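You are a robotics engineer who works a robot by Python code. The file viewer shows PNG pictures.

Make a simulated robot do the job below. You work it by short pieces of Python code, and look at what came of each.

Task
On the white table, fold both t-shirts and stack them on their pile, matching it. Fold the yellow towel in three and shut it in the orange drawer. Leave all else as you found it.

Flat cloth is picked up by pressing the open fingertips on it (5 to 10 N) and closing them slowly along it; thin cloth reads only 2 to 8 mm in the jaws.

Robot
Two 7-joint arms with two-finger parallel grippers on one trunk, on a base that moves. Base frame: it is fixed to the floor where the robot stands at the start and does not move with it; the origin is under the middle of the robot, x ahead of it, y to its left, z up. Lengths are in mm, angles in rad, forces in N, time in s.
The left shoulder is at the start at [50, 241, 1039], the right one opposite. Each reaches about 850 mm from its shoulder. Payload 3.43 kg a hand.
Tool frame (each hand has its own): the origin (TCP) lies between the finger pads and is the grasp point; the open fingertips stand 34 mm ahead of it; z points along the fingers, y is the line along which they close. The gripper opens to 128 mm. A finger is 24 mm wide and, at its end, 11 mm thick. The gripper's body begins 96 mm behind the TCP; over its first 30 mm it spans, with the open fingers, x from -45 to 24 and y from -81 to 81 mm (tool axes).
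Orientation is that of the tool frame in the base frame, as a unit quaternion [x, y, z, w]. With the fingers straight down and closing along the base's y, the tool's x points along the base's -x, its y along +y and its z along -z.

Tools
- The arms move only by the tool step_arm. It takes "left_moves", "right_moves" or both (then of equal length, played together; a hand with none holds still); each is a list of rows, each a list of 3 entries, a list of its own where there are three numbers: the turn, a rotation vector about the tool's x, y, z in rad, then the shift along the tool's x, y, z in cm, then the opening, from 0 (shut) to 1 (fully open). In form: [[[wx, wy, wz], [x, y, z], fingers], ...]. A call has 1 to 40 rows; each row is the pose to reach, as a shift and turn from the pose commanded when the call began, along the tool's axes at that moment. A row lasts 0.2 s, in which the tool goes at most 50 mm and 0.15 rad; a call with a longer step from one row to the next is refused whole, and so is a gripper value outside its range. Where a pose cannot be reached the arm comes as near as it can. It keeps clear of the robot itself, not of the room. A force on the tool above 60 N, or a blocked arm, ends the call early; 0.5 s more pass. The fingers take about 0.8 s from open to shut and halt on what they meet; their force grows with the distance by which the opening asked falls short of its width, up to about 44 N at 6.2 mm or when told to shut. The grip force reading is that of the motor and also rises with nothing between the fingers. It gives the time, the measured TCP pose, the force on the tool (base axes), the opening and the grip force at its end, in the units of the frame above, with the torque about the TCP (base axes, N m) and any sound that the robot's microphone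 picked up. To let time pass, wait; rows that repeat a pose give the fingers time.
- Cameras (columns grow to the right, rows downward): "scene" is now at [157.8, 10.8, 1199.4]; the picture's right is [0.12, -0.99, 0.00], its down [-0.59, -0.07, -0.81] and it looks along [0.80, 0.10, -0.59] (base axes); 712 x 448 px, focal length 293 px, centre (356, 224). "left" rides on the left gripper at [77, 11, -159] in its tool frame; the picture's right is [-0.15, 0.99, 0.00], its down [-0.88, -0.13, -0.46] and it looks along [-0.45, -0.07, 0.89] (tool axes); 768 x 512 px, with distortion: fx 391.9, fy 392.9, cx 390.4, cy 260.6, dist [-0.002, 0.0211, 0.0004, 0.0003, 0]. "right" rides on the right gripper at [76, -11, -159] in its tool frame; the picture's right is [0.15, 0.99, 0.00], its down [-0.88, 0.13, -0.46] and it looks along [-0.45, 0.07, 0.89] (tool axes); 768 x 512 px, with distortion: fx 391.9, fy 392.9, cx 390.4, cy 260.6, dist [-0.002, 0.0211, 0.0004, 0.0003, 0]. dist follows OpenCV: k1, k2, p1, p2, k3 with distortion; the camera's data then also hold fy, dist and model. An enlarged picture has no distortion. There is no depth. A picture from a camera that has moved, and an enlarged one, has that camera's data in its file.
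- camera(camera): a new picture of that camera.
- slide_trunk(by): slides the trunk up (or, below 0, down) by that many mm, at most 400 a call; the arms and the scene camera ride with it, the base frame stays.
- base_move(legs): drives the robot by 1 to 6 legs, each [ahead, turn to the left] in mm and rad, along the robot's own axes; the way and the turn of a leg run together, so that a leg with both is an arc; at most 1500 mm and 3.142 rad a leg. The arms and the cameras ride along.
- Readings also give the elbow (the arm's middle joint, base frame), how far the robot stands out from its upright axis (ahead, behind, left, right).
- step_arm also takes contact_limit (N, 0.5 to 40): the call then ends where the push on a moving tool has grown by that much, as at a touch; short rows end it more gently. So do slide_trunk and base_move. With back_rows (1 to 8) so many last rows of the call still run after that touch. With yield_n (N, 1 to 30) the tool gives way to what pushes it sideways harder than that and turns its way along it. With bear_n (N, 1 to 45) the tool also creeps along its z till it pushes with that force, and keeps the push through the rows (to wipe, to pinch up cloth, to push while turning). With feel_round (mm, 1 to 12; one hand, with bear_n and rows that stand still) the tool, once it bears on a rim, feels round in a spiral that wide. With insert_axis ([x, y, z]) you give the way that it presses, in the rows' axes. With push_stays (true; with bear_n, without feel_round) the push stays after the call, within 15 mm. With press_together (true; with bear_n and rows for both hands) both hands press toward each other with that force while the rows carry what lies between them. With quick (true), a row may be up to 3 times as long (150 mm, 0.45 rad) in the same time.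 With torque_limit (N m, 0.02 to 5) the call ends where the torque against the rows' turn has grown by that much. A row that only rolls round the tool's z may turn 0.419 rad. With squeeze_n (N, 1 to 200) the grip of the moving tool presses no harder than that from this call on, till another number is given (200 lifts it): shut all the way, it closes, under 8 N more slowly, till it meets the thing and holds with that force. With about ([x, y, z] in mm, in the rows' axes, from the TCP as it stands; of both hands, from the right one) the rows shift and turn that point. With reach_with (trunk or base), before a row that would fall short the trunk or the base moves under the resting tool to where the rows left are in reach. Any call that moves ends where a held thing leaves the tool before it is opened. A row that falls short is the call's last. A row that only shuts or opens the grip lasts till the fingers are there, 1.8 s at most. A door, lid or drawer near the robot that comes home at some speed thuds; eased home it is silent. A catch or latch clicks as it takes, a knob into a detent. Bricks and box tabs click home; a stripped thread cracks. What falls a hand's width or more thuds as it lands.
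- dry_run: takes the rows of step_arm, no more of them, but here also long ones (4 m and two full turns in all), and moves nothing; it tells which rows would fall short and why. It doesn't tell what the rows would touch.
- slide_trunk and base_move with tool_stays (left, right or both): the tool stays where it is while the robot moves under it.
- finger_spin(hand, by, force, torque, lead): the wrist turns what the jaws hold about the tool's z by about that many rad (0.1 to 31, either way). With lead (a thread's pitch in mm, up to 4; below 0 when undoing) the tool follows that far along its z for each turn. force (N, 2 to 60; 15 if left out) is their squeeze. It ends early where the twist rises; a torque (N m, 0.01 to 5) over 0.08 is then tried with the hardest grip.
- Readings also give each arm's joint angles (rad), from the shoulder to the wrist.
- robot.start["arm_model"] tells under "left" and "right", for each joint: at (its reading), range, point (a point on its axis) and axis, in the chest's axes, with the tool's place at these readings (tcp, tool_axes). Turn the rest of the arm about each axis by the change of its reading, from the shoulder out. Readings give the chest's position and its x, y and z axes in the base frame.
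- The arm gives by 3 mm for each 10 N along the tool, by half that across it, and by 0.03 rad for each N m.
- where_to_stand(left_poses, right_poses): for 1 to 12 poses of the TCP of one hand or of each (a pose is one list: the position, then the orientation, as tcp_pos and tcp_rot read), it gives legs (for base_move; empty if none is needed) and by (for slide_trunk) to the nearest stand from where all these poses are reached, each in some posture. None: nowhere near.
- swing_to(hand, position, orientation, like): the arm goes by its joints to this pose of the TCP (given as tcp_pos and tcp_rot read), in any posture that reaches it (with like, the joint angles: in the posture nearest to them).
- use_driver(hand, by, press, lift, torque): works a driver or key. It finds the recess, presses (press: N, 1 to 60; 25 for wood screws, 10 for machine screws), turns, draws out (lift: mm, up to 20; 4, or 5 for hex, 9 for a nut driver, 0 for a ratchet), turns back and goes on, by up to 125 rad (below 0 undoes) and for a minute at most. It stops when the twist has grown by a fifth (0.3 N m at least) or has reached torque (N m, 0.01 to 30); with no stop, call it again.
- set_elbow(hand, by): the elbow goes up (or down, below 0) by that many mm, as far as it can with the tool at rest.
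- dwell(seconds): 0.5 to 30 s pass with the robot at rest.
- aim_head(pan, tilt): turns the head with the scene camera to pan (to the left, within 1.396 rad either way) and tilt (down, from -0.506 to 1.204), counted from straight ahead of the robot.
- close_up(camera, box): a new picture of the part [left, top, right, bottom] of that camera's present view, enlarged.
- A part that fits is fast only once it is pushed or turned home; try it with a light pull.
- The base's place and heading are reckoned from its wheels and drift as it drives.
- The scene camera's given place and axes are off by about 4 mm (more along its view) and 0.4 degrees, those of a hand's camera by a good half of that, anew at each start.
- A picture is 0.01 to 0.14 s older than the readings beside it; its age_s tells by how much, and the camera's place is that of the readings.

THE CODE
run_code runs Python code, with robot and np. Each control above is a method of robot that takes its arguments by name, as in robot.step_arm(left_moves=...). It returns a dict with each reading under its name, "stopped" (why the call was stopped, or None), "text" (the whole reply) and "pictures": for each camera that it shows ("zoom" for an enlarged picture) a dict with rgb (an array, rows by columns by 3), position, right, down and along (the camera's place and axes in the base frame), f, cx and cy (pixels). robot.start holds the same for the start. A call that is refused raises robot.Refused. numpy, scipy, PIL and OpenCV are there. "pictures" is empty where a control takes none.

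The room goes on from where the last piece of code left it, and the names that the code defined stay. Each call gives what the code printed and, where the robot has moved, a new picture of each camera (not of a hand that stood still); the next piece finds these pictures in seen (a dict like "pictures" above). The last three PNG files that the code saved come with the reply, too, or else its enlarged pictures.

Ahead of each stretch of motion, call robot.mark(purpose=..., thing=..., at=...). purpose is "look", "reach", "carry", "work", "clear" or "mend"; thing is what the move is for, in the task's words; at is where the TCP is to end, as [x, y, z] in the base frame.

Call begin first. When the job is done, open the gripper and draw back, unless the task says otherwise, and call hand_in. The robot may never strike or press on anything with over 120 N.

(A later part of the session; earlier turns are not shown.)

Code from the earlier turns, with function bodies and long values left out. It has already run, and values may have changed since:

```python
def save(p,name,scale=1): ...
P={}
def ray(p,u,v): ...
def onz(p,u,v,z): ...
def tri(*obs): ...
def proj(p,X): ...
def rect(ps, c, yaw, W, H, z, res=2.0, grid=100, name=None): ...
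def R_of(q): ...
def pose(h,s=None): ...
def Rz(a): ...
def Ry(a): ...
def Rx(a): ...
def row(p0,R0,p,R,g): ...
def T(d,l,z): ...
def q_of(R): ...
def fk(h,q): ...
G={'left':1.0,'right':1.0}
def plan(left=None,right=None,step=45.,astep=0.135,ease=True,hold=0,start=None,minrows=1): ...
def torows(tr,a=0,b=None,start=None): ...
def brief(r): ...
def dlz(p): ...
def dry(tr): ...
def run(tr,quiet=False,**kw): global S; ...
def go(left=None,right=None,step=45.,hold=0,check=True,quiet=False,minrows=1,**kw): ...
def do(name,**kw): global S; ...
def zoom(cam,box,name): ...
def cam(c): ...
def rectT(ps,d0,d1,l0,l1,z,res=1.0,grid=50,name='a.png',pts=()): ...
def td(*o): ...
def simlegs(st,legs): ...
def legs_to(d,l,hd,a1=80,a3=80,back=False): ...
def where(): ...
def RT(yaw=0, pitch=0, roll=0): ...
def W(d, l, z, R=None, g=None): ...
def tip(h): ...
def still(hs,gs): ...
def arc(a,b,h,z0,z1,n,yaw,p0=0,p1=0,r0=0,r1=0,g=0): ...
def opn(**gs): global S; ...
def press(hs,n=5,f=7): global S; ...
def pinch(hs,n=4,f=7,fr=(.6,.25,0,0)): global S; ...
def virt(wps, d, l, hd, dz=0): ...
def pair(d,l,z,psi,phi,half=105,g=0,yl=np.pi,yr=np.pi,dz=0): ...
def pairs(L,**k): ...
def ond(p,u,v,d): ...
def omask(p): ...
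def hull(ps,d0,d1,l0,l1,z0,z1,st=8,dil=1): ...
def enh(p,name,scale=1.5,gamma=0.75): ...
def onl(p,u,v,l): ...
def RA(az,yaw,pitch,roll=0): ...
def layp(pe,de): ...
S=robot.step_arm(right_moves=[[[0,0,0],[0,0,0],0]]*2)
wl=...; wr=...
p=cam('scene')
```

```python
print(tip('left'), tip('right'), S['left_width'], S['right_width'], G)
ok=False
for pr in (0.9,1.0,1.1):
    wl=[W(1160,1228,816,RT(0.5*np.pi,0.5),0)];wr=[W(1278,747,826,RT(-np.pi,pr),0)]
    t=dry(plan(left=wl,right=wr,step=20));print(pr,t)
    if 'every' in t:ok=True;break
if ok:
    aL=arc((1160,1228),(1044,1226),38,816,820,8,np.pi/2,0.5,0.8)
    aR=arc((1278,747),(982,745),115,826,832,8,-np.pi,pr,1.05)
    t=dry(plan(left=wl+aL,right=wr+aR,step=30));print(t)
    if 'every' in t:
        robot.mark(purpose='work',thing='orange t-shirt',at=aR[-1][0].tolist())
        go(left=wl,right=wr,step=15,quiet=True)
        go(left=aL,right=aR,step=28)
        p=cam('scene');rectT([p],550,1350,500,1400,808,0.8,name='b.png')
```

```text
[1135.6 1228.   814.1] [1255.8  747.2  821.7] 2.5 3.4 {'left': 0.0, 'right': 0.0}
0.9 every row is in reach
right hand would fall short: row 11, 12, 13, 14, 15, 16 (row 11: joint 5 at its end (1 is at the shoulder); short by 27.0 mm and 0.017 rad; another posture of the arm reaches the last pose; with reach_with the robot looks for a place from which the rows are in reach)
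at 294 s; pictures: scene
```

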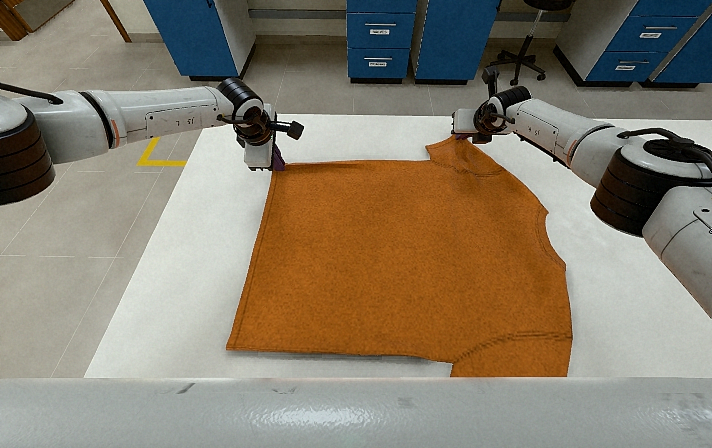

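```python
ok=False
for pe in (0.9,0.8,0.7,0.6,0.5):
    aR=arc((1278,747),(984,745),115,826,832,8,-np.pi,0.9,pe)
    t=dry(plan(left=wl+aL,right=wr+aR,step=28));print(pe,t[:120])
    if 'every' in t:ok=True;break
if ok:
    robot.mark(purpose='work',thing='orange t-shirt',at=aR[-1][0].tolist())
    go(left=wl+aL,right=wr+aR,step=28)
    p=cam('scene');rectT([p],550,1350,500,1400,808,0.8,name='b.png')
```

```text
0.9 right hand would fall short: row 14, 15, 16, 17 (row 14: joint 5 at its end (1 is at the shoulder); short by 24.0 mm and
0.8 right hand would fall short: row 16, 17 (row 16: joint 5 at its end (1 is at the shoulder); short by 24.0 mm and 0.0 rad
0.7 every row is in reach
t=297.4 stop=None
 left: pos [ 641.2 1460.   844.5] dlz [1019.7 1225.9  844.5] F [-2.1, -0.7, 0.1] w 2.5 gf 10.8 q [1.37, 0.7, -2.03, 1.8, -2.84, 0.96, 0.17]
 right: pos [718.  981.9 857.4] dlz [961.4 745.2 857.4] F [0.4, 2.3, 2.0] w 3.4 gf 38.7 q [1.26, 1.11, -1.86, 2.04, -2.77, 0.92, 1.48] | [] {"left joints allow a turn about the tool's z of": [3.665, -3.142], "right joints allow a turn about the tool's z of": [2.618, -4.887]}
at 298 s; pictures: scene, right, left, b.png
```

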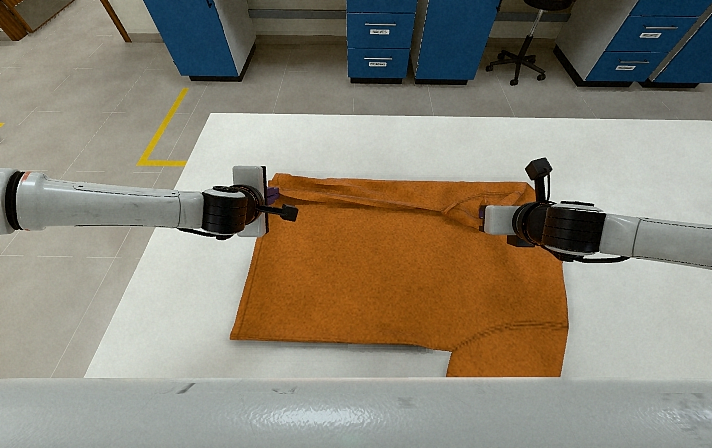

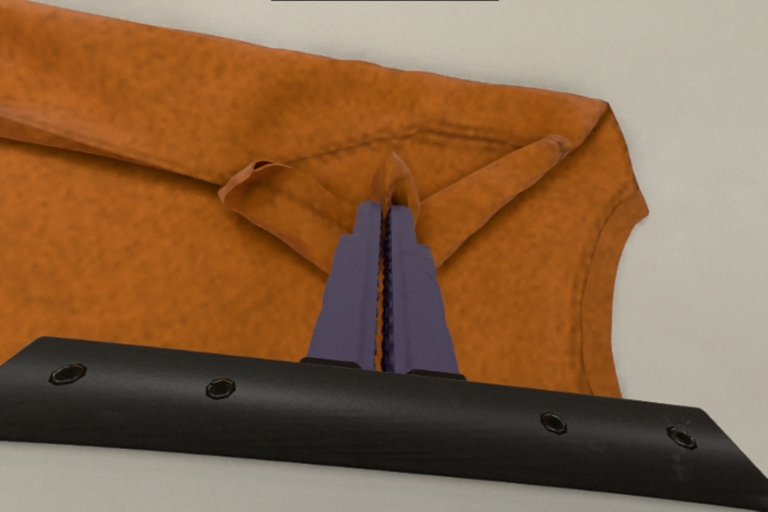

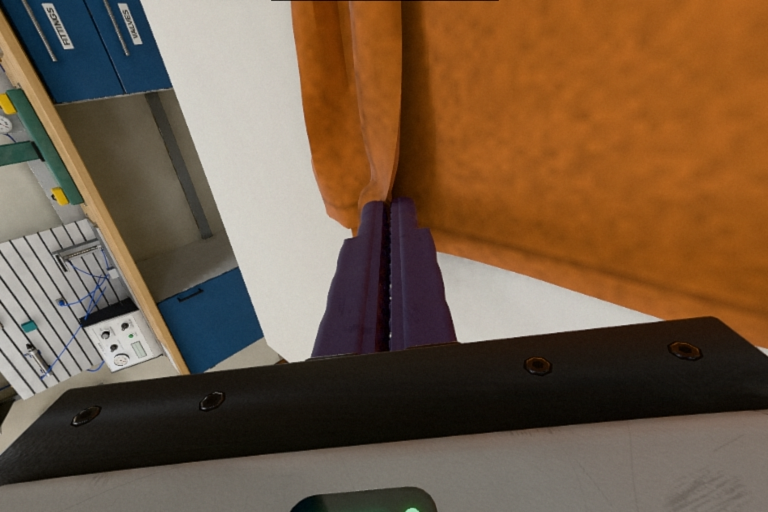

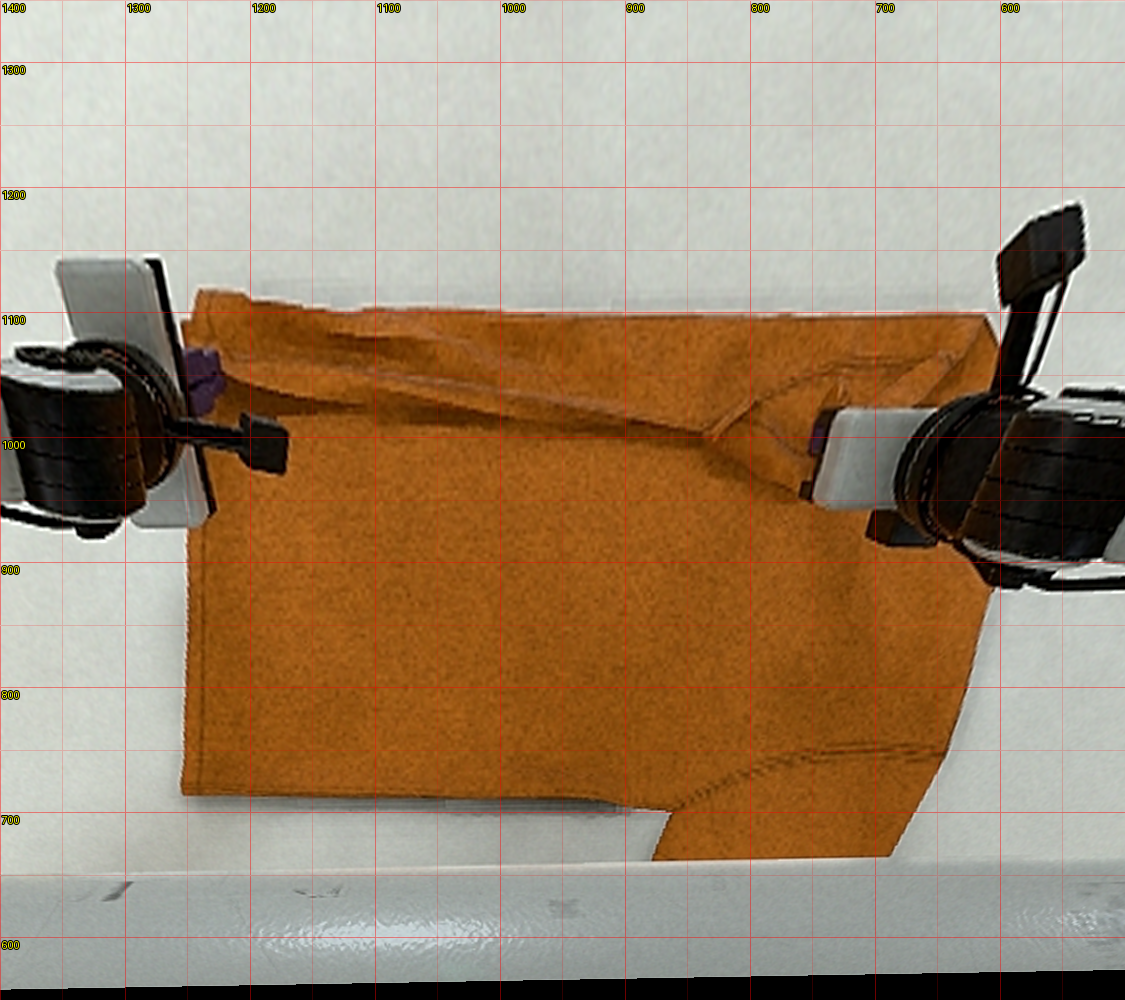

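```python
go(left=[W(1014,1228,816,RT(0.5*np.pi,0.7),0)],right=[W(968,745,826,RT(-np.pi,0.66),0)],step=12)
p=cam('scene');rectT([p],550,1350,500,1400,808,0.8,name='b.png')
z1=zoom('scene',[250,160,400,240],'a.png');enh(z1,'a.png',1.6)
```

```text
t=298.9 stop=None
 left: pos [ 614.  1454.1  841.7] dlz [ 991.9 1227.8  841.7] F [-2.1, -0.4, -1.0] w 2.5 gf 10.3 q [1.42, 0.73, -2.06, 1.87, -2.72, 0.97, 0.12]
 right: pos [705.1 977.9 853.5] dlz [947.9 745.  853.5] F [1.2, 2.6, 0.2] w 3.4 gf 39.0 q [1.26, 1.12, -1.86, 2.06, -2.73, 0.94, 1.46] | [] {"left joints allow a turn about the tool's z of": [3.491, -3.491], "right joints allow a turn about the tool's z of": [1.745, -4.887]}
at 299 s; pictures: scene, right, left, b.png, a.png
```

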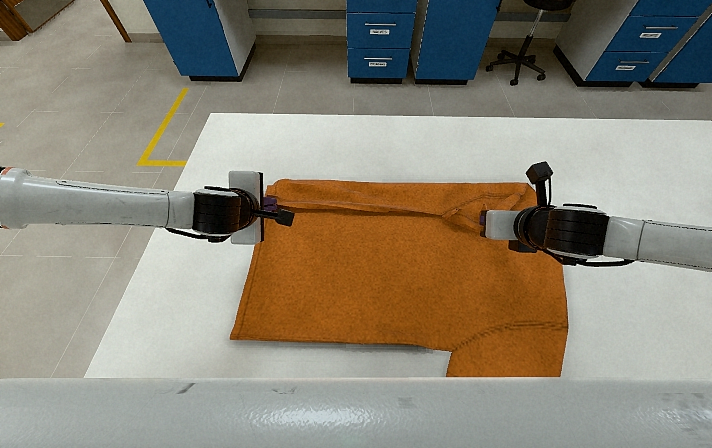

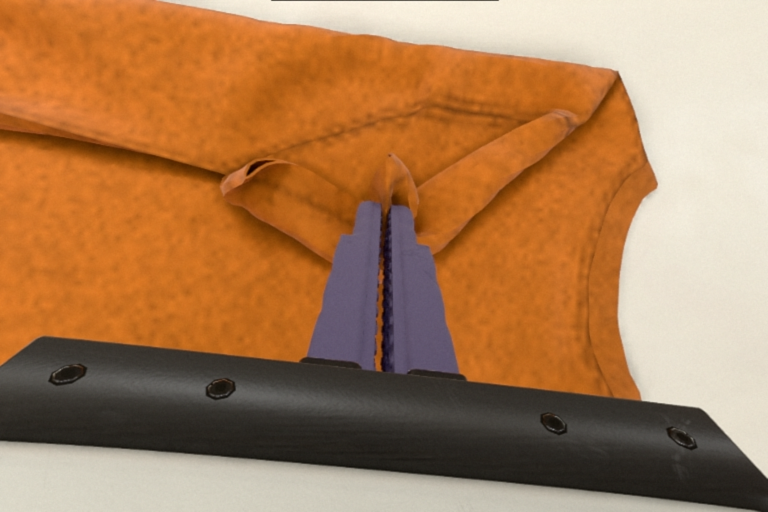

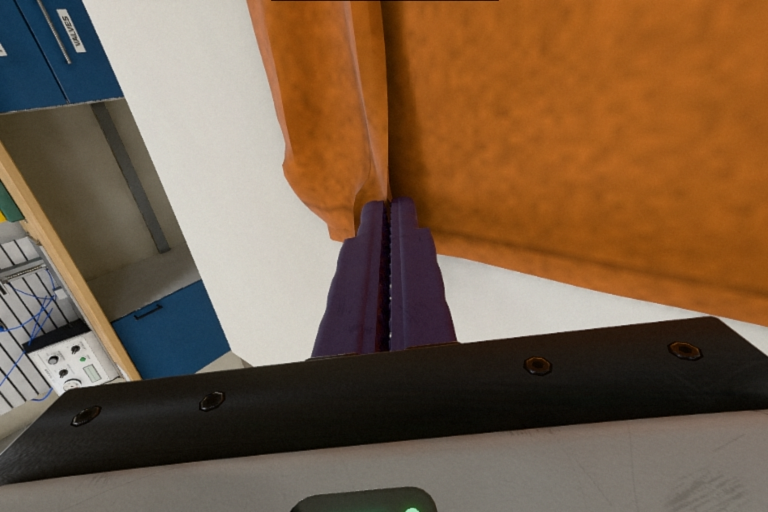

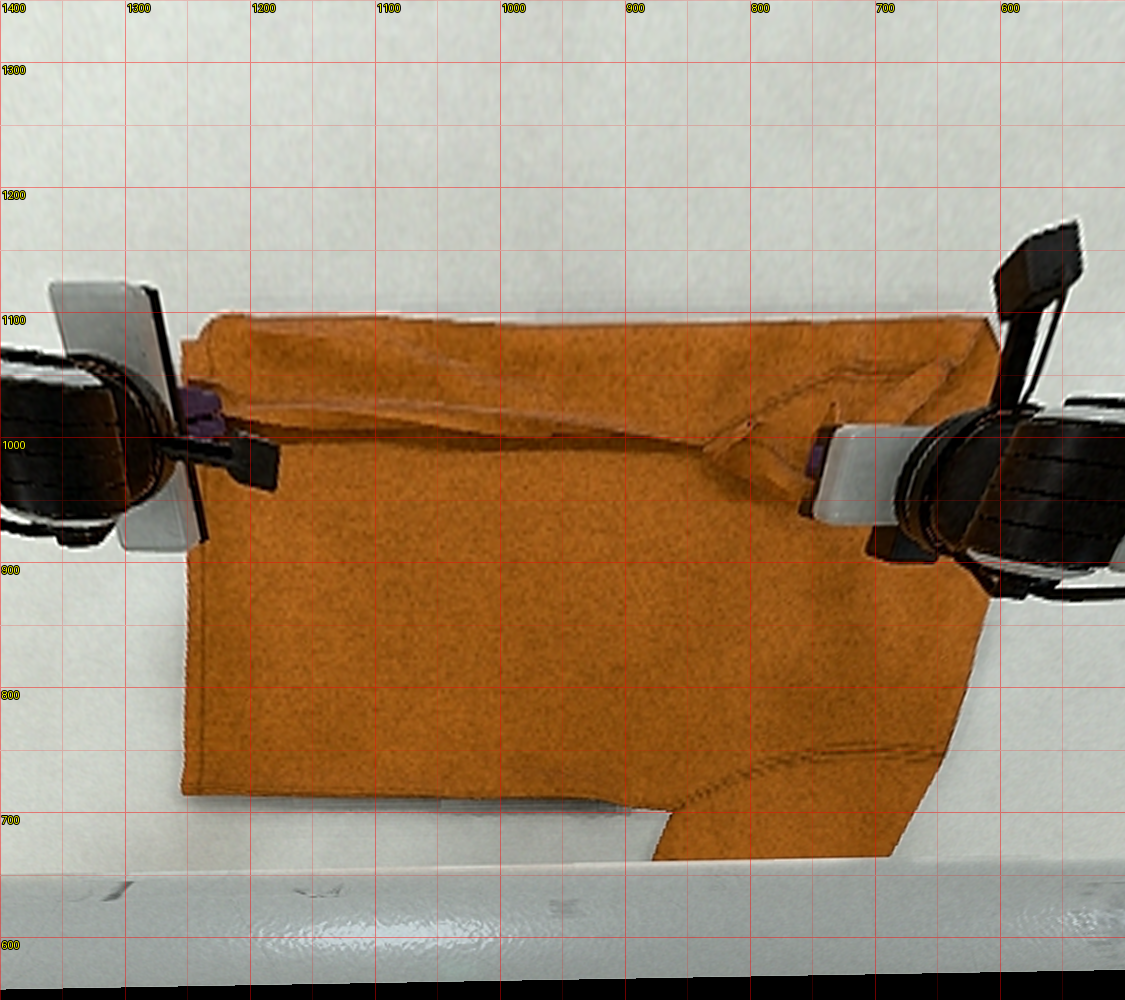

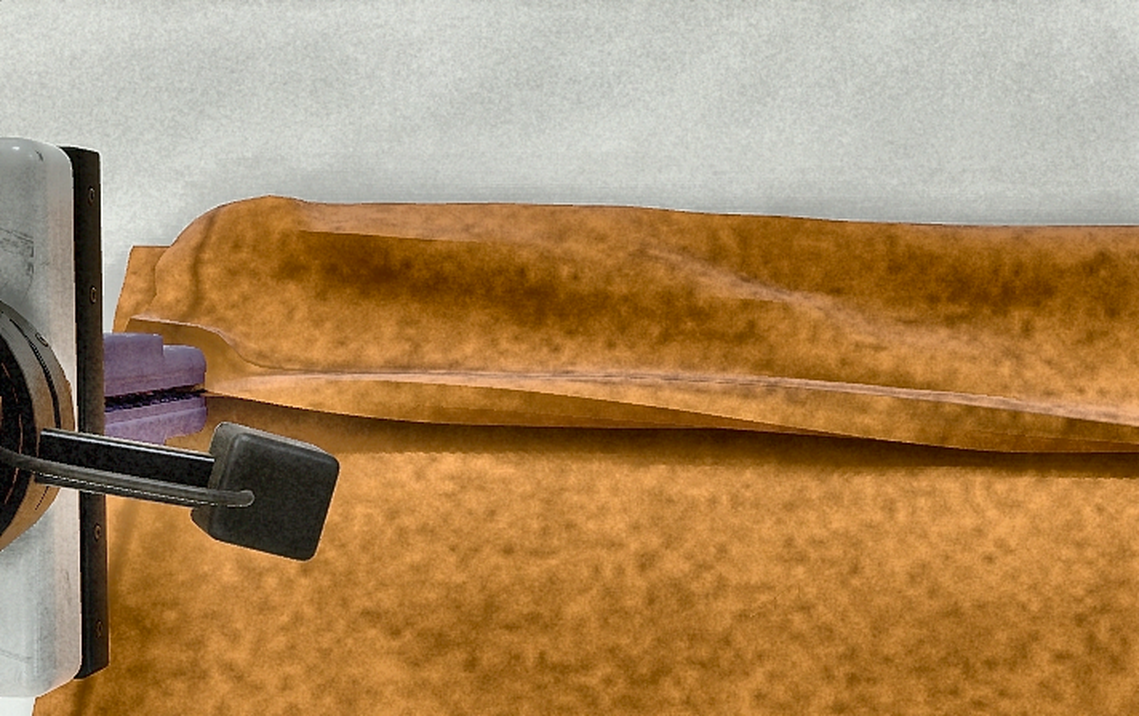

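```python
robot.mark(purpose='clear',thing='orange t-shirt',at=T(900,1228,930).tolist())
wl=[W(998,1228,840,RT(0.5*np.pi,0.55),.25),W(930,1228,890,RT(0.5*np.pi,0.25),.33),W(820,1228,890,RT(0.5*np.pi,0),.33)]
wr=[W(955,745,848,RT(-np.pi,0.55),.28),W(880,748,895,RT(-np.pi,0.3),.3),W(735,752,890,RT(-np.pi,0.05),.3)]
t=dry(plan(left=wl,right=wr,step=35));print(t)
if 'every' in t:
    opn(left=.25,right=.28)
    go(left=wl,right=wr,step=35,quiet=True)
    robot.mark(purpose='reach',thing='orange t-shirt',at=T(745,1228,900).tolist())
    do('base_move',legs=[[-78,0]]);where();print(tip('left'),tip('right'))
    P['r25']=cam('right');P['s25']=cam('scene');P['l25']=cam('left')
    rectT([P['s25']],550,1250,500,1400,806,0.8,name='b.png')
    rectT([P['r25']],520,800,620,920,805,0.35,name='a.png')
    rectT([P['l25']],640,840,1120,1320,805,0.35,name='c.png')
```

```text
right hand would fall short: row 9 (row 9: joint 4 at its end (1 is at the shoulder); short by 5.0 mm and 0.0 rad; the last pose is in reach with the trunk moved by -150.0 mm; with reach_with the robot looks for a place from which the rows are in reach)
at 299 s; pictures: scene
```

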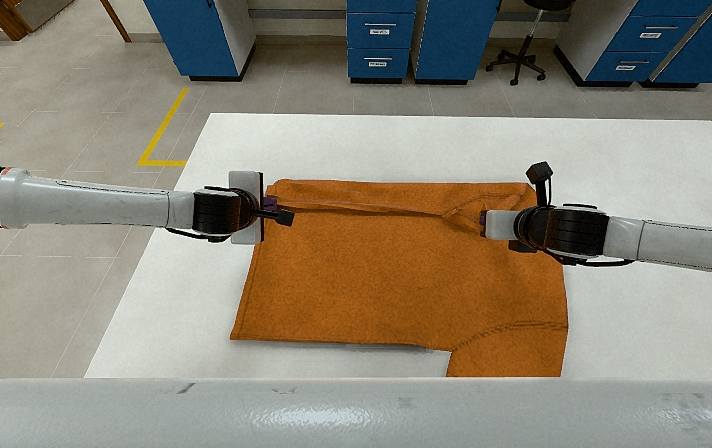

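```python
wl[-1]=W(835,1228,885,RT(0.5*np.pi,0),.33);wr[-1]=W(750,752,875,RT(-np.pi,0.0),.3)
t=dry(plan(left=wl,right=wr,step=35));print(t)
if 'every' in t:
    opn(left=.25,right=.28)
    go(left=wl,right=wr,step=35,quiet=True)
    robot.mark(purpose='reach',thing='orange t-shirt',at=T(745,1228,900).tolist())
    do('base_move',legs=[[-90,0]]);where();print(tip('left'),tip('right'))
    P['r25']=cam('right');P['s25']=cam('scene');P['l25']=cam('left')
    rectT([P['s25']],550,1250,500,1400,806,0.8,name='b.png')
    rectT([P['r25']],520,800,620,920,805,0.35,name='a.png')
    rectT([P['l25']],640,840,1120,1320,805,0.35,name='c.png')
```

```text
every row is in reach
t=303.5 stop=None
 left: pos [ 374.8 1384.9  916.1] dlz [ 742.9 1227.4  916.1] F [-1.2, 0.1, -1.0] w 40.5 gf 0.0 q [1.73, 0.84, -2.0, 2.08, -1.63, 1.24, -0.36]
 right: pos [427.8 903.8 909.9] dlz [660.9 750.4 909.9] F [-1.2, 0.1, 0.7] w 38.2 gf 0.0 q [1.51, 1.3, -1.84, 2.42, -1.83, 1.37, 1.15] | [] {}
 base [69.6, 1087.4, 0.3] chest [69.1, 1083.9, 1222.5] out [450.0, 280.0, 530.0, 600.0] head [0.0, 0.979]
robot d,l,hd [ 367.4 1025.8] 0.02
[ 742.7 1227.1  882.1] [660.9 750.2 875.9]
at 304 s; pictures: scene, right, left, b.png, a.png, c.png
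```

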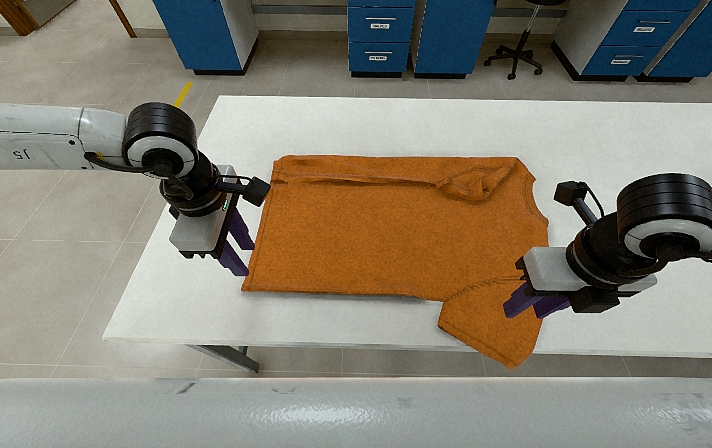

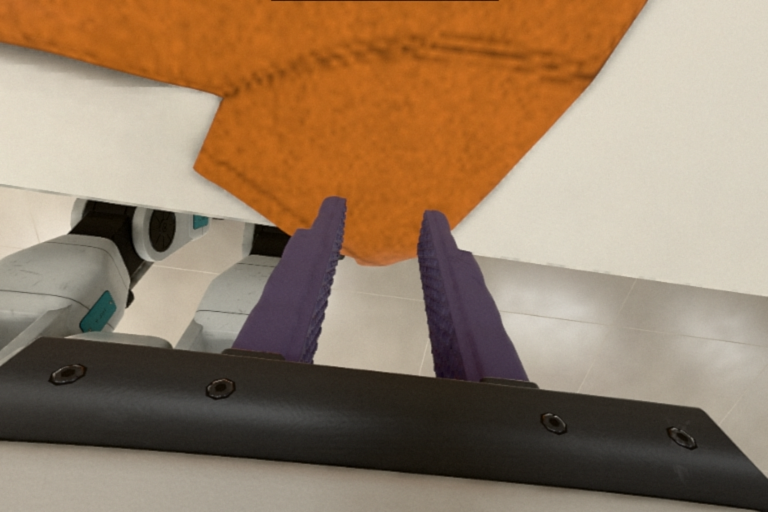

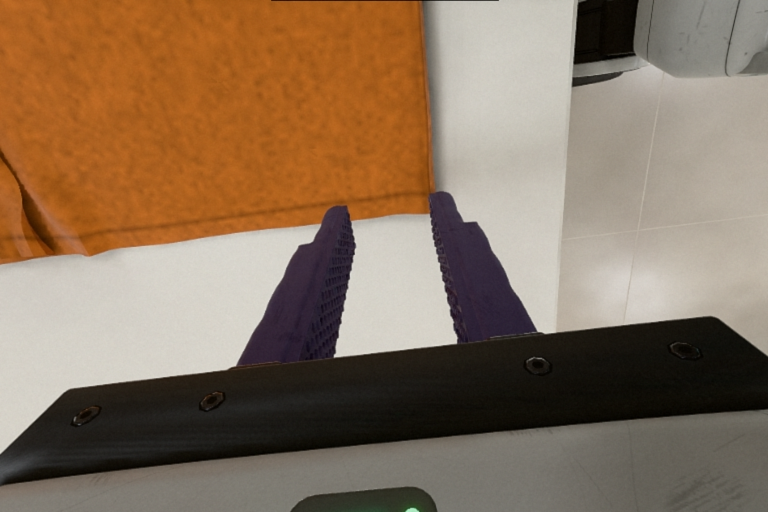

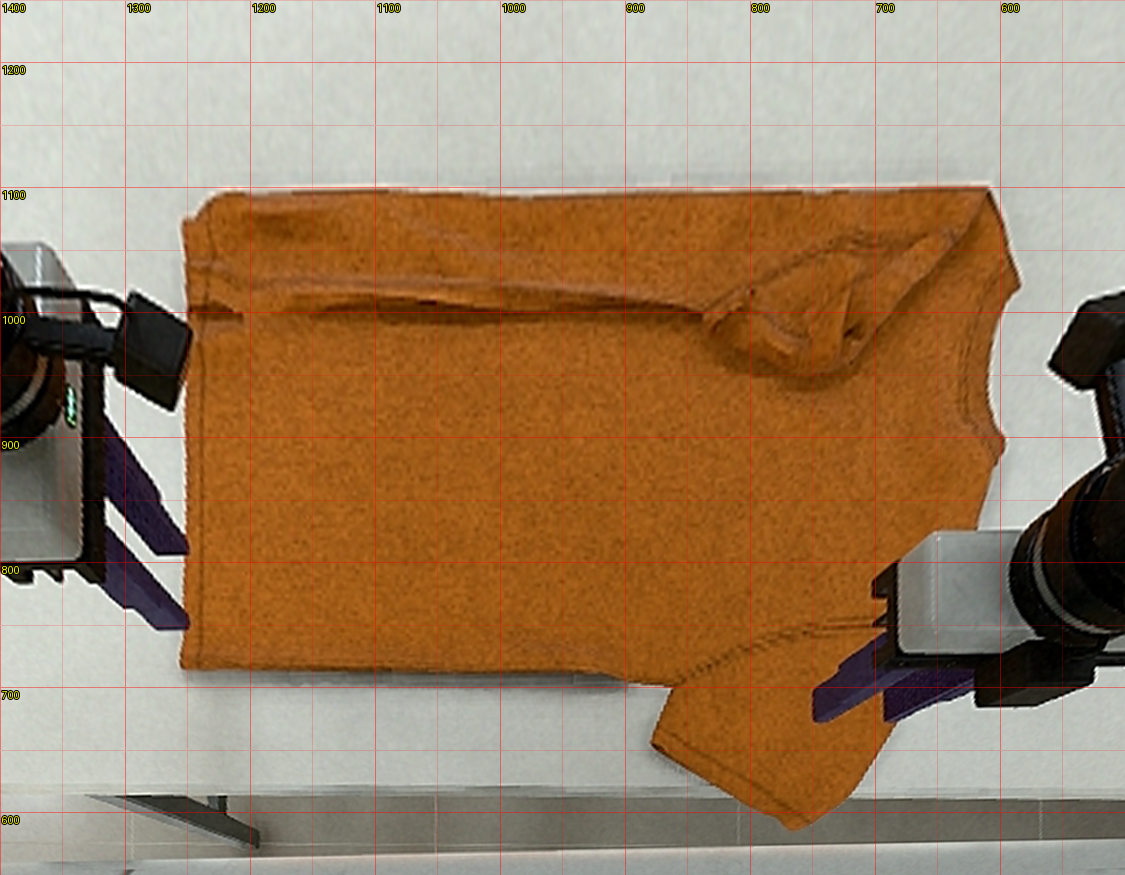

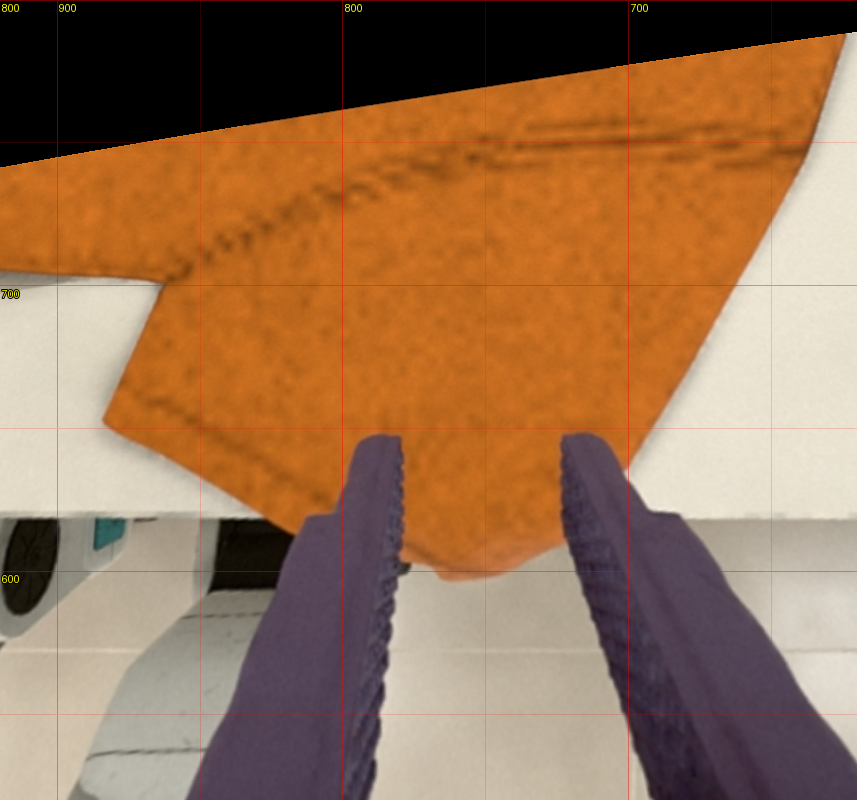

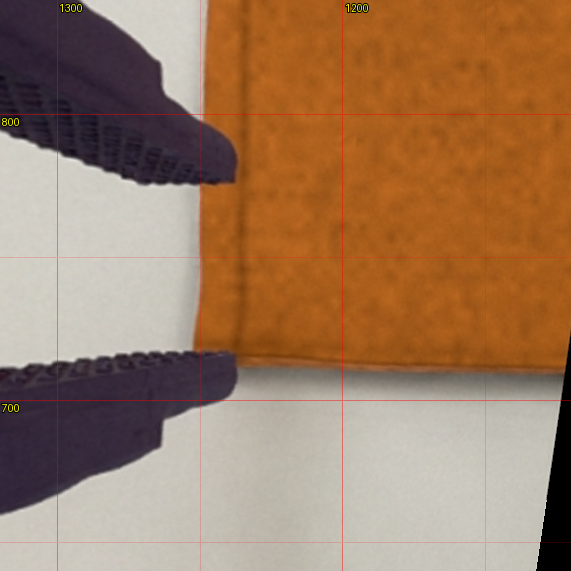

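```python
wl=[W(742,1228,809,RT(0.5*np.pi),.31)];wr=[W(636,758,809,RT(-np.pi,0.08),.3)]
go(left=wl,right=wr,step=30,quiet=True)
robot.mark(purpose='work',thing='orange t-shirt',at=T(742,1228,837).tolist())
pinch(['left','right'],n=6,fr=(.7,.4,.15,0))
p=cam('scene');rectT([p],550,1250,500,1400,808,0.8,name='b.png')
```

```text
t=309.7 stop=None
 left: pos [ 376.  1385.5  836.5] dlz [ 744.2 1227.6  836.5] F [-2.2, -0.5, 7.6] w 3.1 gf 44.2 q [1.55, 0.78, -2.06, 1.98, -1.81, 1.12, -0.32]
 right: pos [399.7 904.3 836.8] dlz [634.  758.6 836.8] F [-0.2, -0.6, 7.8] w 3.4 gf 44.3 q [1.27, 1.28, -1.96, 2.44, -2.26, 1.21, 1.34] | [] {'left_mean force': [-2.12, 0.1, 5.96], 'right_mean force': [-0.24, -0.37, 5.02], "left joints allow a turn about the tool's z of": [2.618, -3.316], "right joints allow a turn about the tool's z of": [1.745, -4.538]}
[array([ 744.4, 1227.6,  802.5]), array([636.9, 758.6, 802.9])]
at 310 s; pictures: scene, right, left, b.png
```

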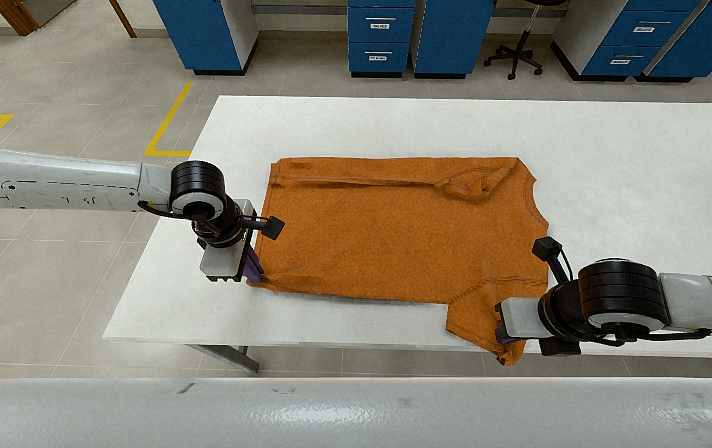

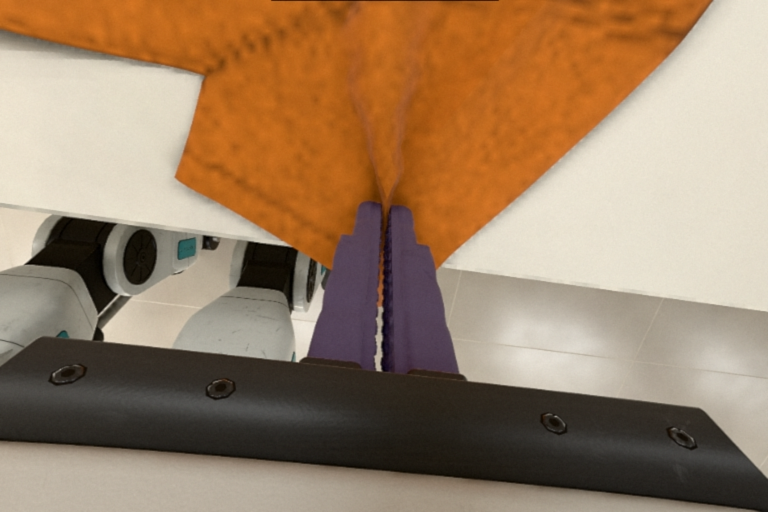

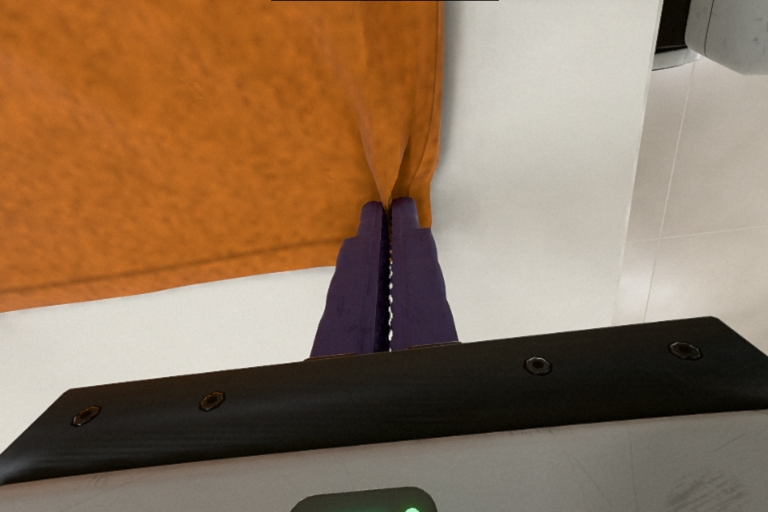

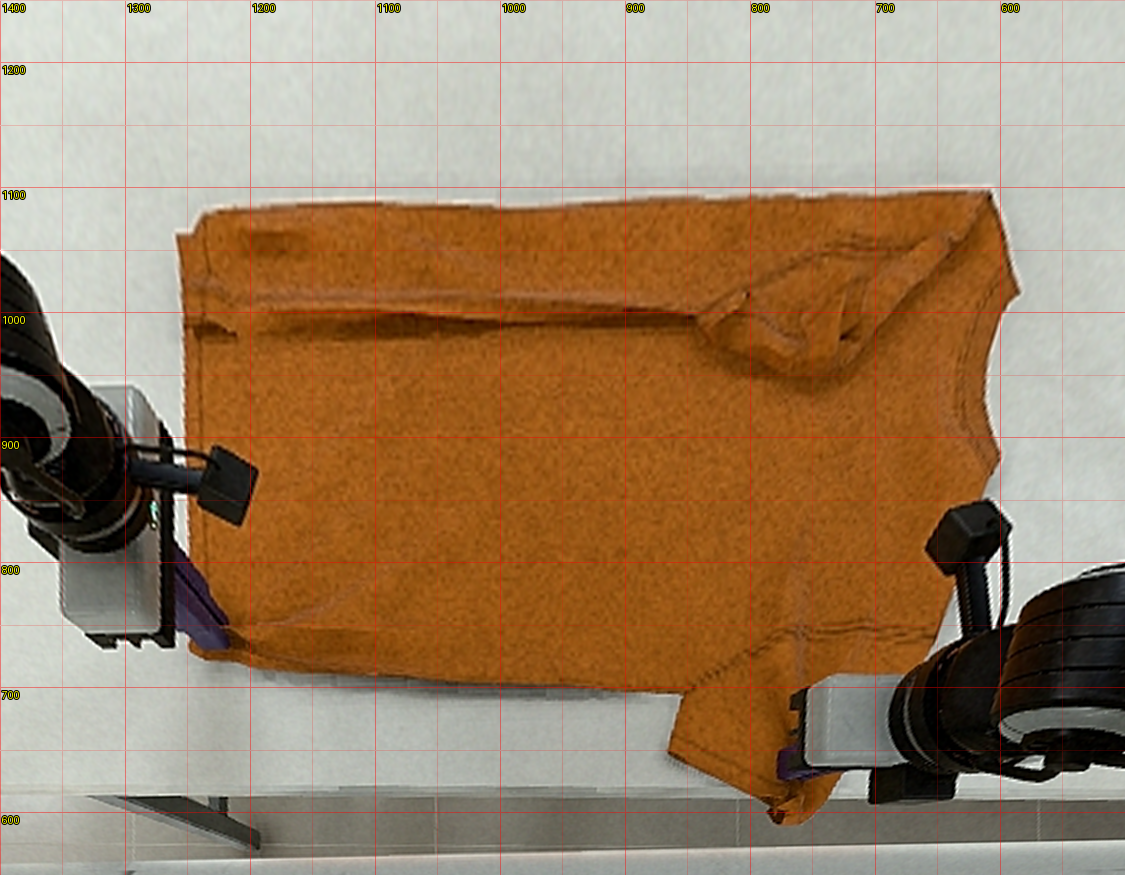

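```python
ok=False
for pe in (-0.35,-0.25,-0.15,0):
    aL=arc((744,1228),(866,1227),42,808,818,8,np.pi/2,0,-0.45)
    aR=arc((637,759),(936,755),118,810,836,8,-np.pi,0.08,pe)
    t=dry(plan(left=aL,right=aR,step=28));print(pe,t[:120])
    if 'every' in t:ok=True;break
if ok:
    robot.mark(purpose='work',thing='orange t-shirt',at=aR[-1][0].tolist())
    go(left=aL,right=aR,step=28)
    p=cam('scene');rectT([p],650,1250,500,1400,810,0.8,name='b.png')
```

```text
-0.35 right hand would fall short: row 17 (row 17: the arm is stretched; short by 14.0 mm and 0.017 rad; the last pose is in r
-0.25 every row is in reach
t=314.1 stop=None
 left: pos [ 506.  1422.2  844.7] dlz [ 879.3 1227.   844.7] F [-1.5, -0.5, -0.5] w 2.9 gf 43.9 q [1.37, 0.18, -1.89, 0.57, -1.22, 1.64, -1.23]
 right: pos [700.1 985.2 865.9] dlz [945.1 753.4 865.9] F [-2.3, -0.1, 0.1] w 3.4 gf 43.9 q [1.38, 0.34, -1.67, 0.56, -1.47, 1.57, 0.23] | [] {"left joints allow a turn about the tool's z of": [1.745, -4.363], "right joints allow a turn about the tool's z of": [2.793, -3.142]}
at 314 s; pictures: scene, right, left, b.png
```

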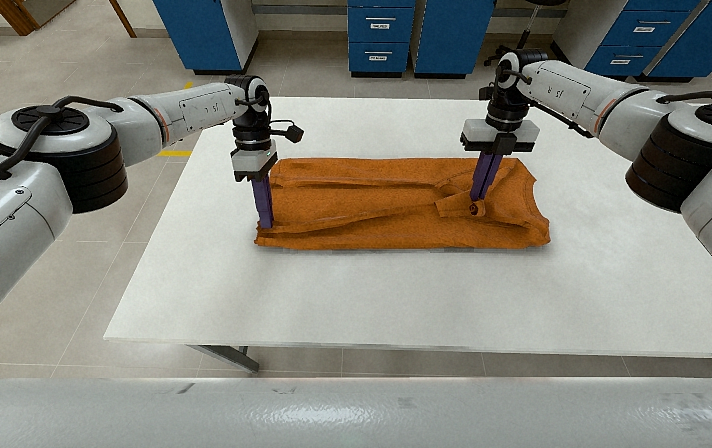

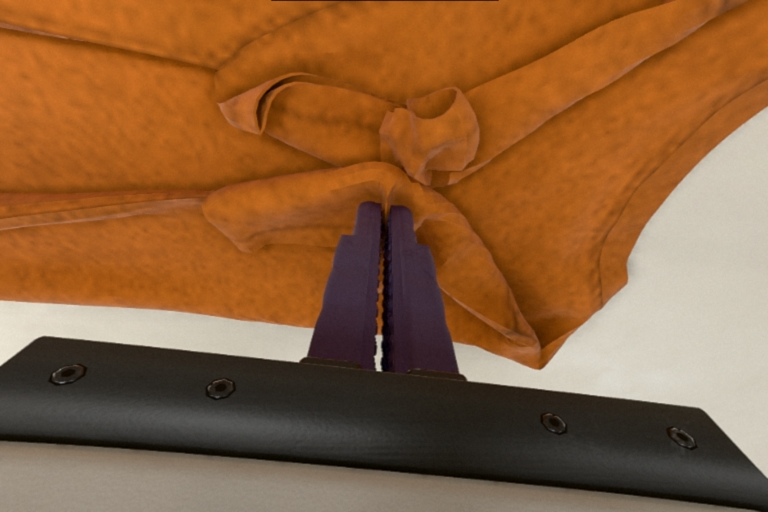

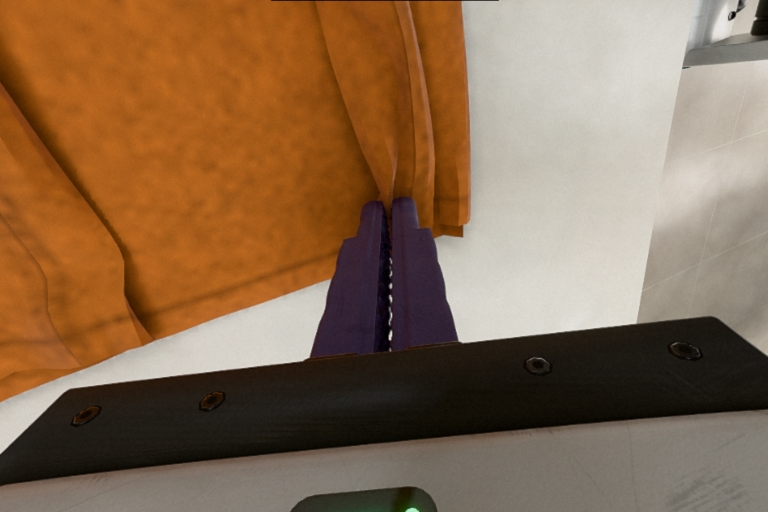

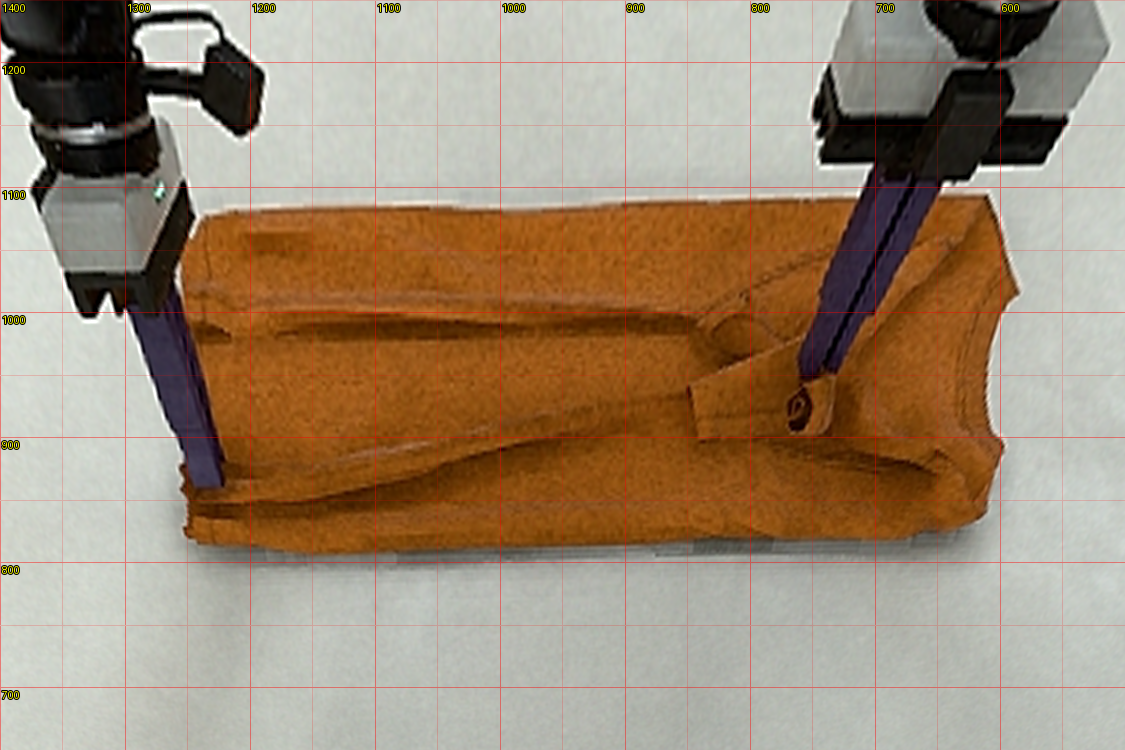

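```python
import time
for h in ('left','right'): print(h, dlz(tip(h)) if True else None)
print(where(), G)
```

```text
left [1169.9  940.4  814.1]
right [1108.4  465.1  833. ]
robot d,l,hd [ 367.  1025.8] 0.02
(np.float64(366.9865330148662), np.float64(1025.8317671946645), 0.019999999999999962) {'left': 0.0, 'right': 0.0}
at 314 s; pictures: none, as the robot has not moved
```

```python
print(tip('left'),tip('right'))
p=cam('scene'); enh(p,'s.png',2)
rectT([p],600,1250,450,1450,803,res=1.0,name='a.png')
```

```text
[ 864.5 1227.1  814.1] [936.7 753.3 833. ]
at 314 s; pictures: s.png, a.png
```

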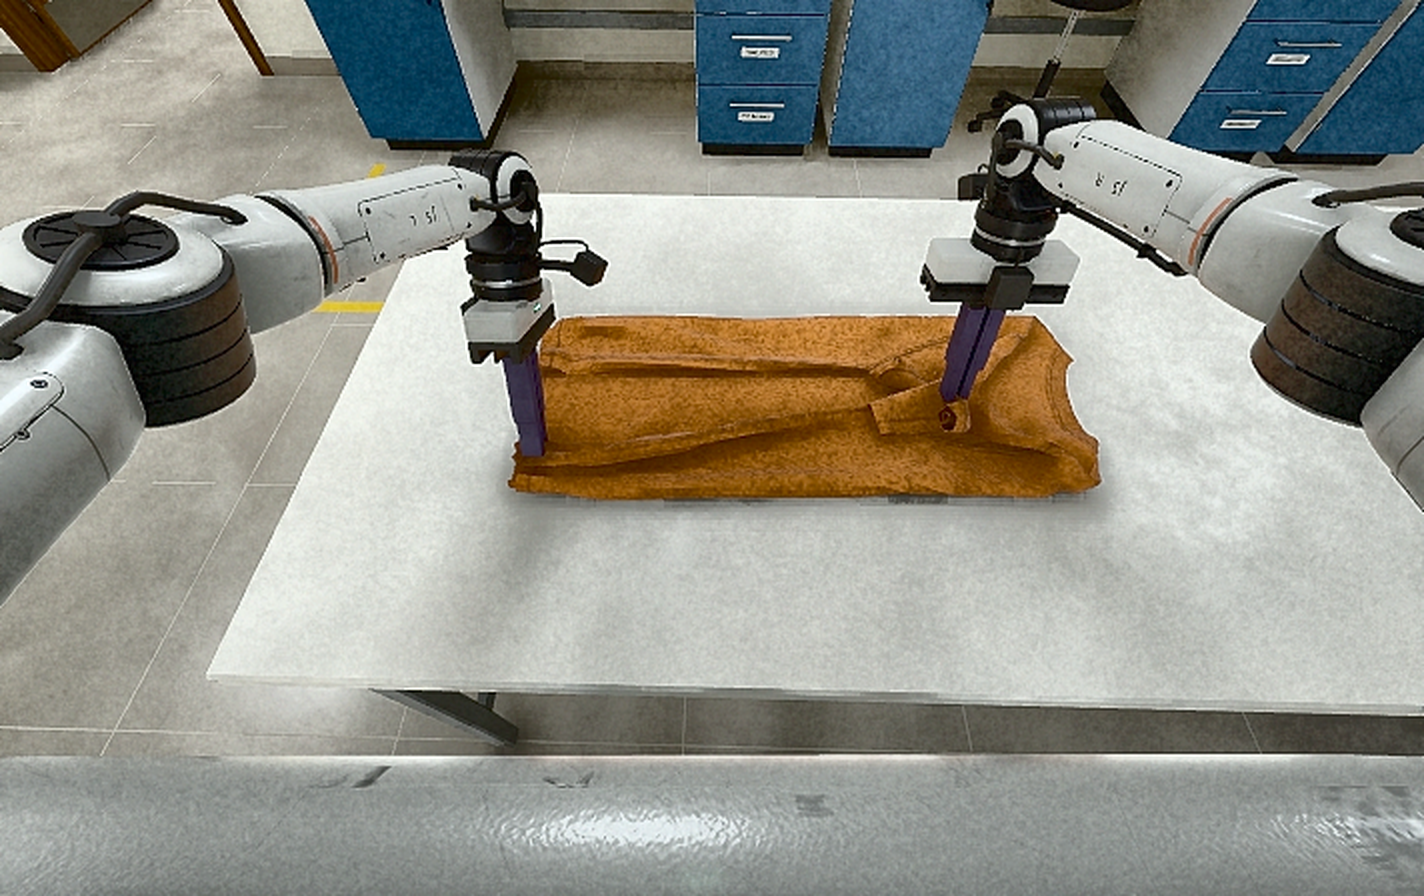

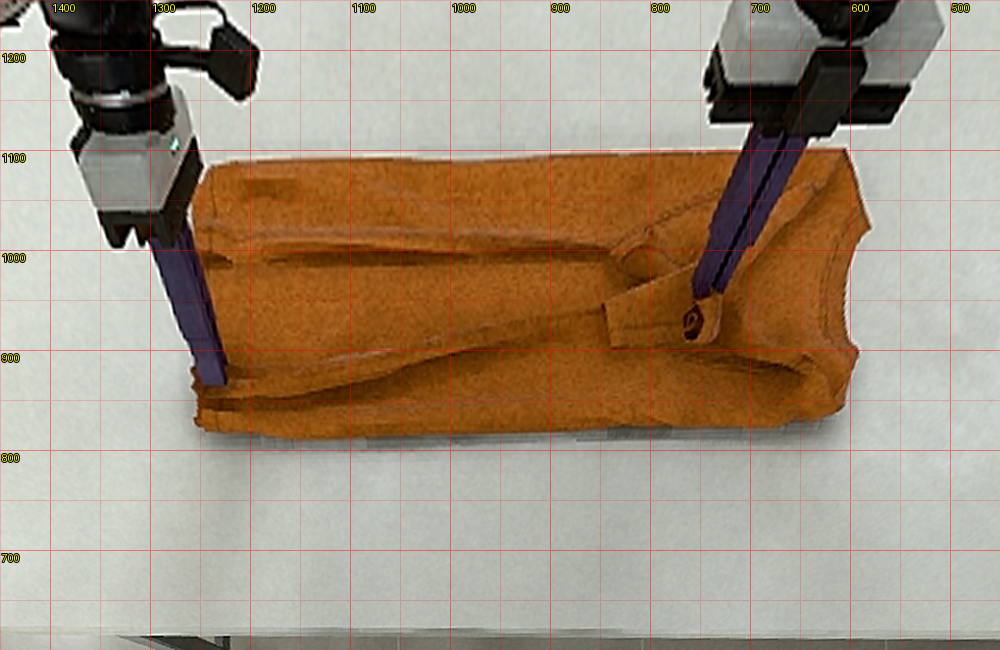

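```python
tl,tr_=tip('left'),tip('right')
for hd in (0.02,0.1):
  for (pl,pr,rl,rr) in ((0.4,0.25,0,0),(0.4,0.3,-0.15,0.15),(0.35,0.2,-0.2,0.2)):
    L=[W(tl[0]-8,tl[1],880,RT(np.pi/2,-0.4),0.3),W(960,1228,900,RT(2.4,0,rl/2),0.3),W(1055,1228,850,RT(np.pi,pl,rl),0.31),W(1055,1228,806,RT(np.pi,pl,rl),0.31)]
    Rr=[W(tr_[0]-5,tr_[1],900,RT(-np.pi,-0.2),0.3),W(880,1000,910,RT(-np.pi,0,rr/2),0.3),W(845,1228,850,RT(-np.pi,pr,rr),0.31),W(845,1228,806,RT(-np.pi,pr,rr),0.31)]
    L=L[:2]+virt(L[2:],367,1026,hd);Rr=Rr[:2]+virt(Rr[2:],367,1026,hd)
    print(hd,pl,pr,rl,rr,dry(plan(L,Rr))[:400])
```

```text
0.02 0.4 0.25 0 0 right hand would fall short: row 14, 15, 16, 17 (row 14: the arm would meet the robot's body; short by 29.0 mm and 0.035 rad; no clear posture reaches the last pose from here; it does with the tool turned by [0.244, 0.07, 0.07] rad about the base axes; with reach_with the robot looks for a place from which the rows are in reach)
0.02 0.4 0.3 -0.15 0.15 right hand would fall short: row 16, 17 (row 16: the arm would meet the robot's body; short by 28.0 mm and 0.017 rad; no clear posture reaches the last pose from here; it does with the base 100.0 mm ahead and 0.0 to the left; it does with the tool turned by [0.244, 0.052, 0.07] rad about the base axes; with reach_with the robot looks for a place from which the rows are in reach)
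0.02 0.35 0.2 -0.2 0.2 right hand would fall short: row 17 (row 17: the arm would meet the robot's body; short by 9.0 mm and 0.0 rad; the last pose is in reach with the trunk moved by -50.0 mm; with reach_with the robot looks for a place from which the rows are in reach)
0.1 0.4 0.25 0 0 right hand would fall short: row 15 (row 15: the arm would meet the robot's body; short by 17.0 mm and 0.035 rad; no clear posture reaches the last pose from here; it does with the base 100.0 mm ahead and 0.0 to the left; it does with the tool turned by [0.244, 0.052, 0.07] rad about the base axes; with reach_with the robot looks for a place from which the rows are in reach)
0.1 0.4 0.3 -0.15 0.15 every row is in reach
0.1 0.35 0.2 -0.2 0.2 every row is in reach
at 314 s; pictures: scene
```

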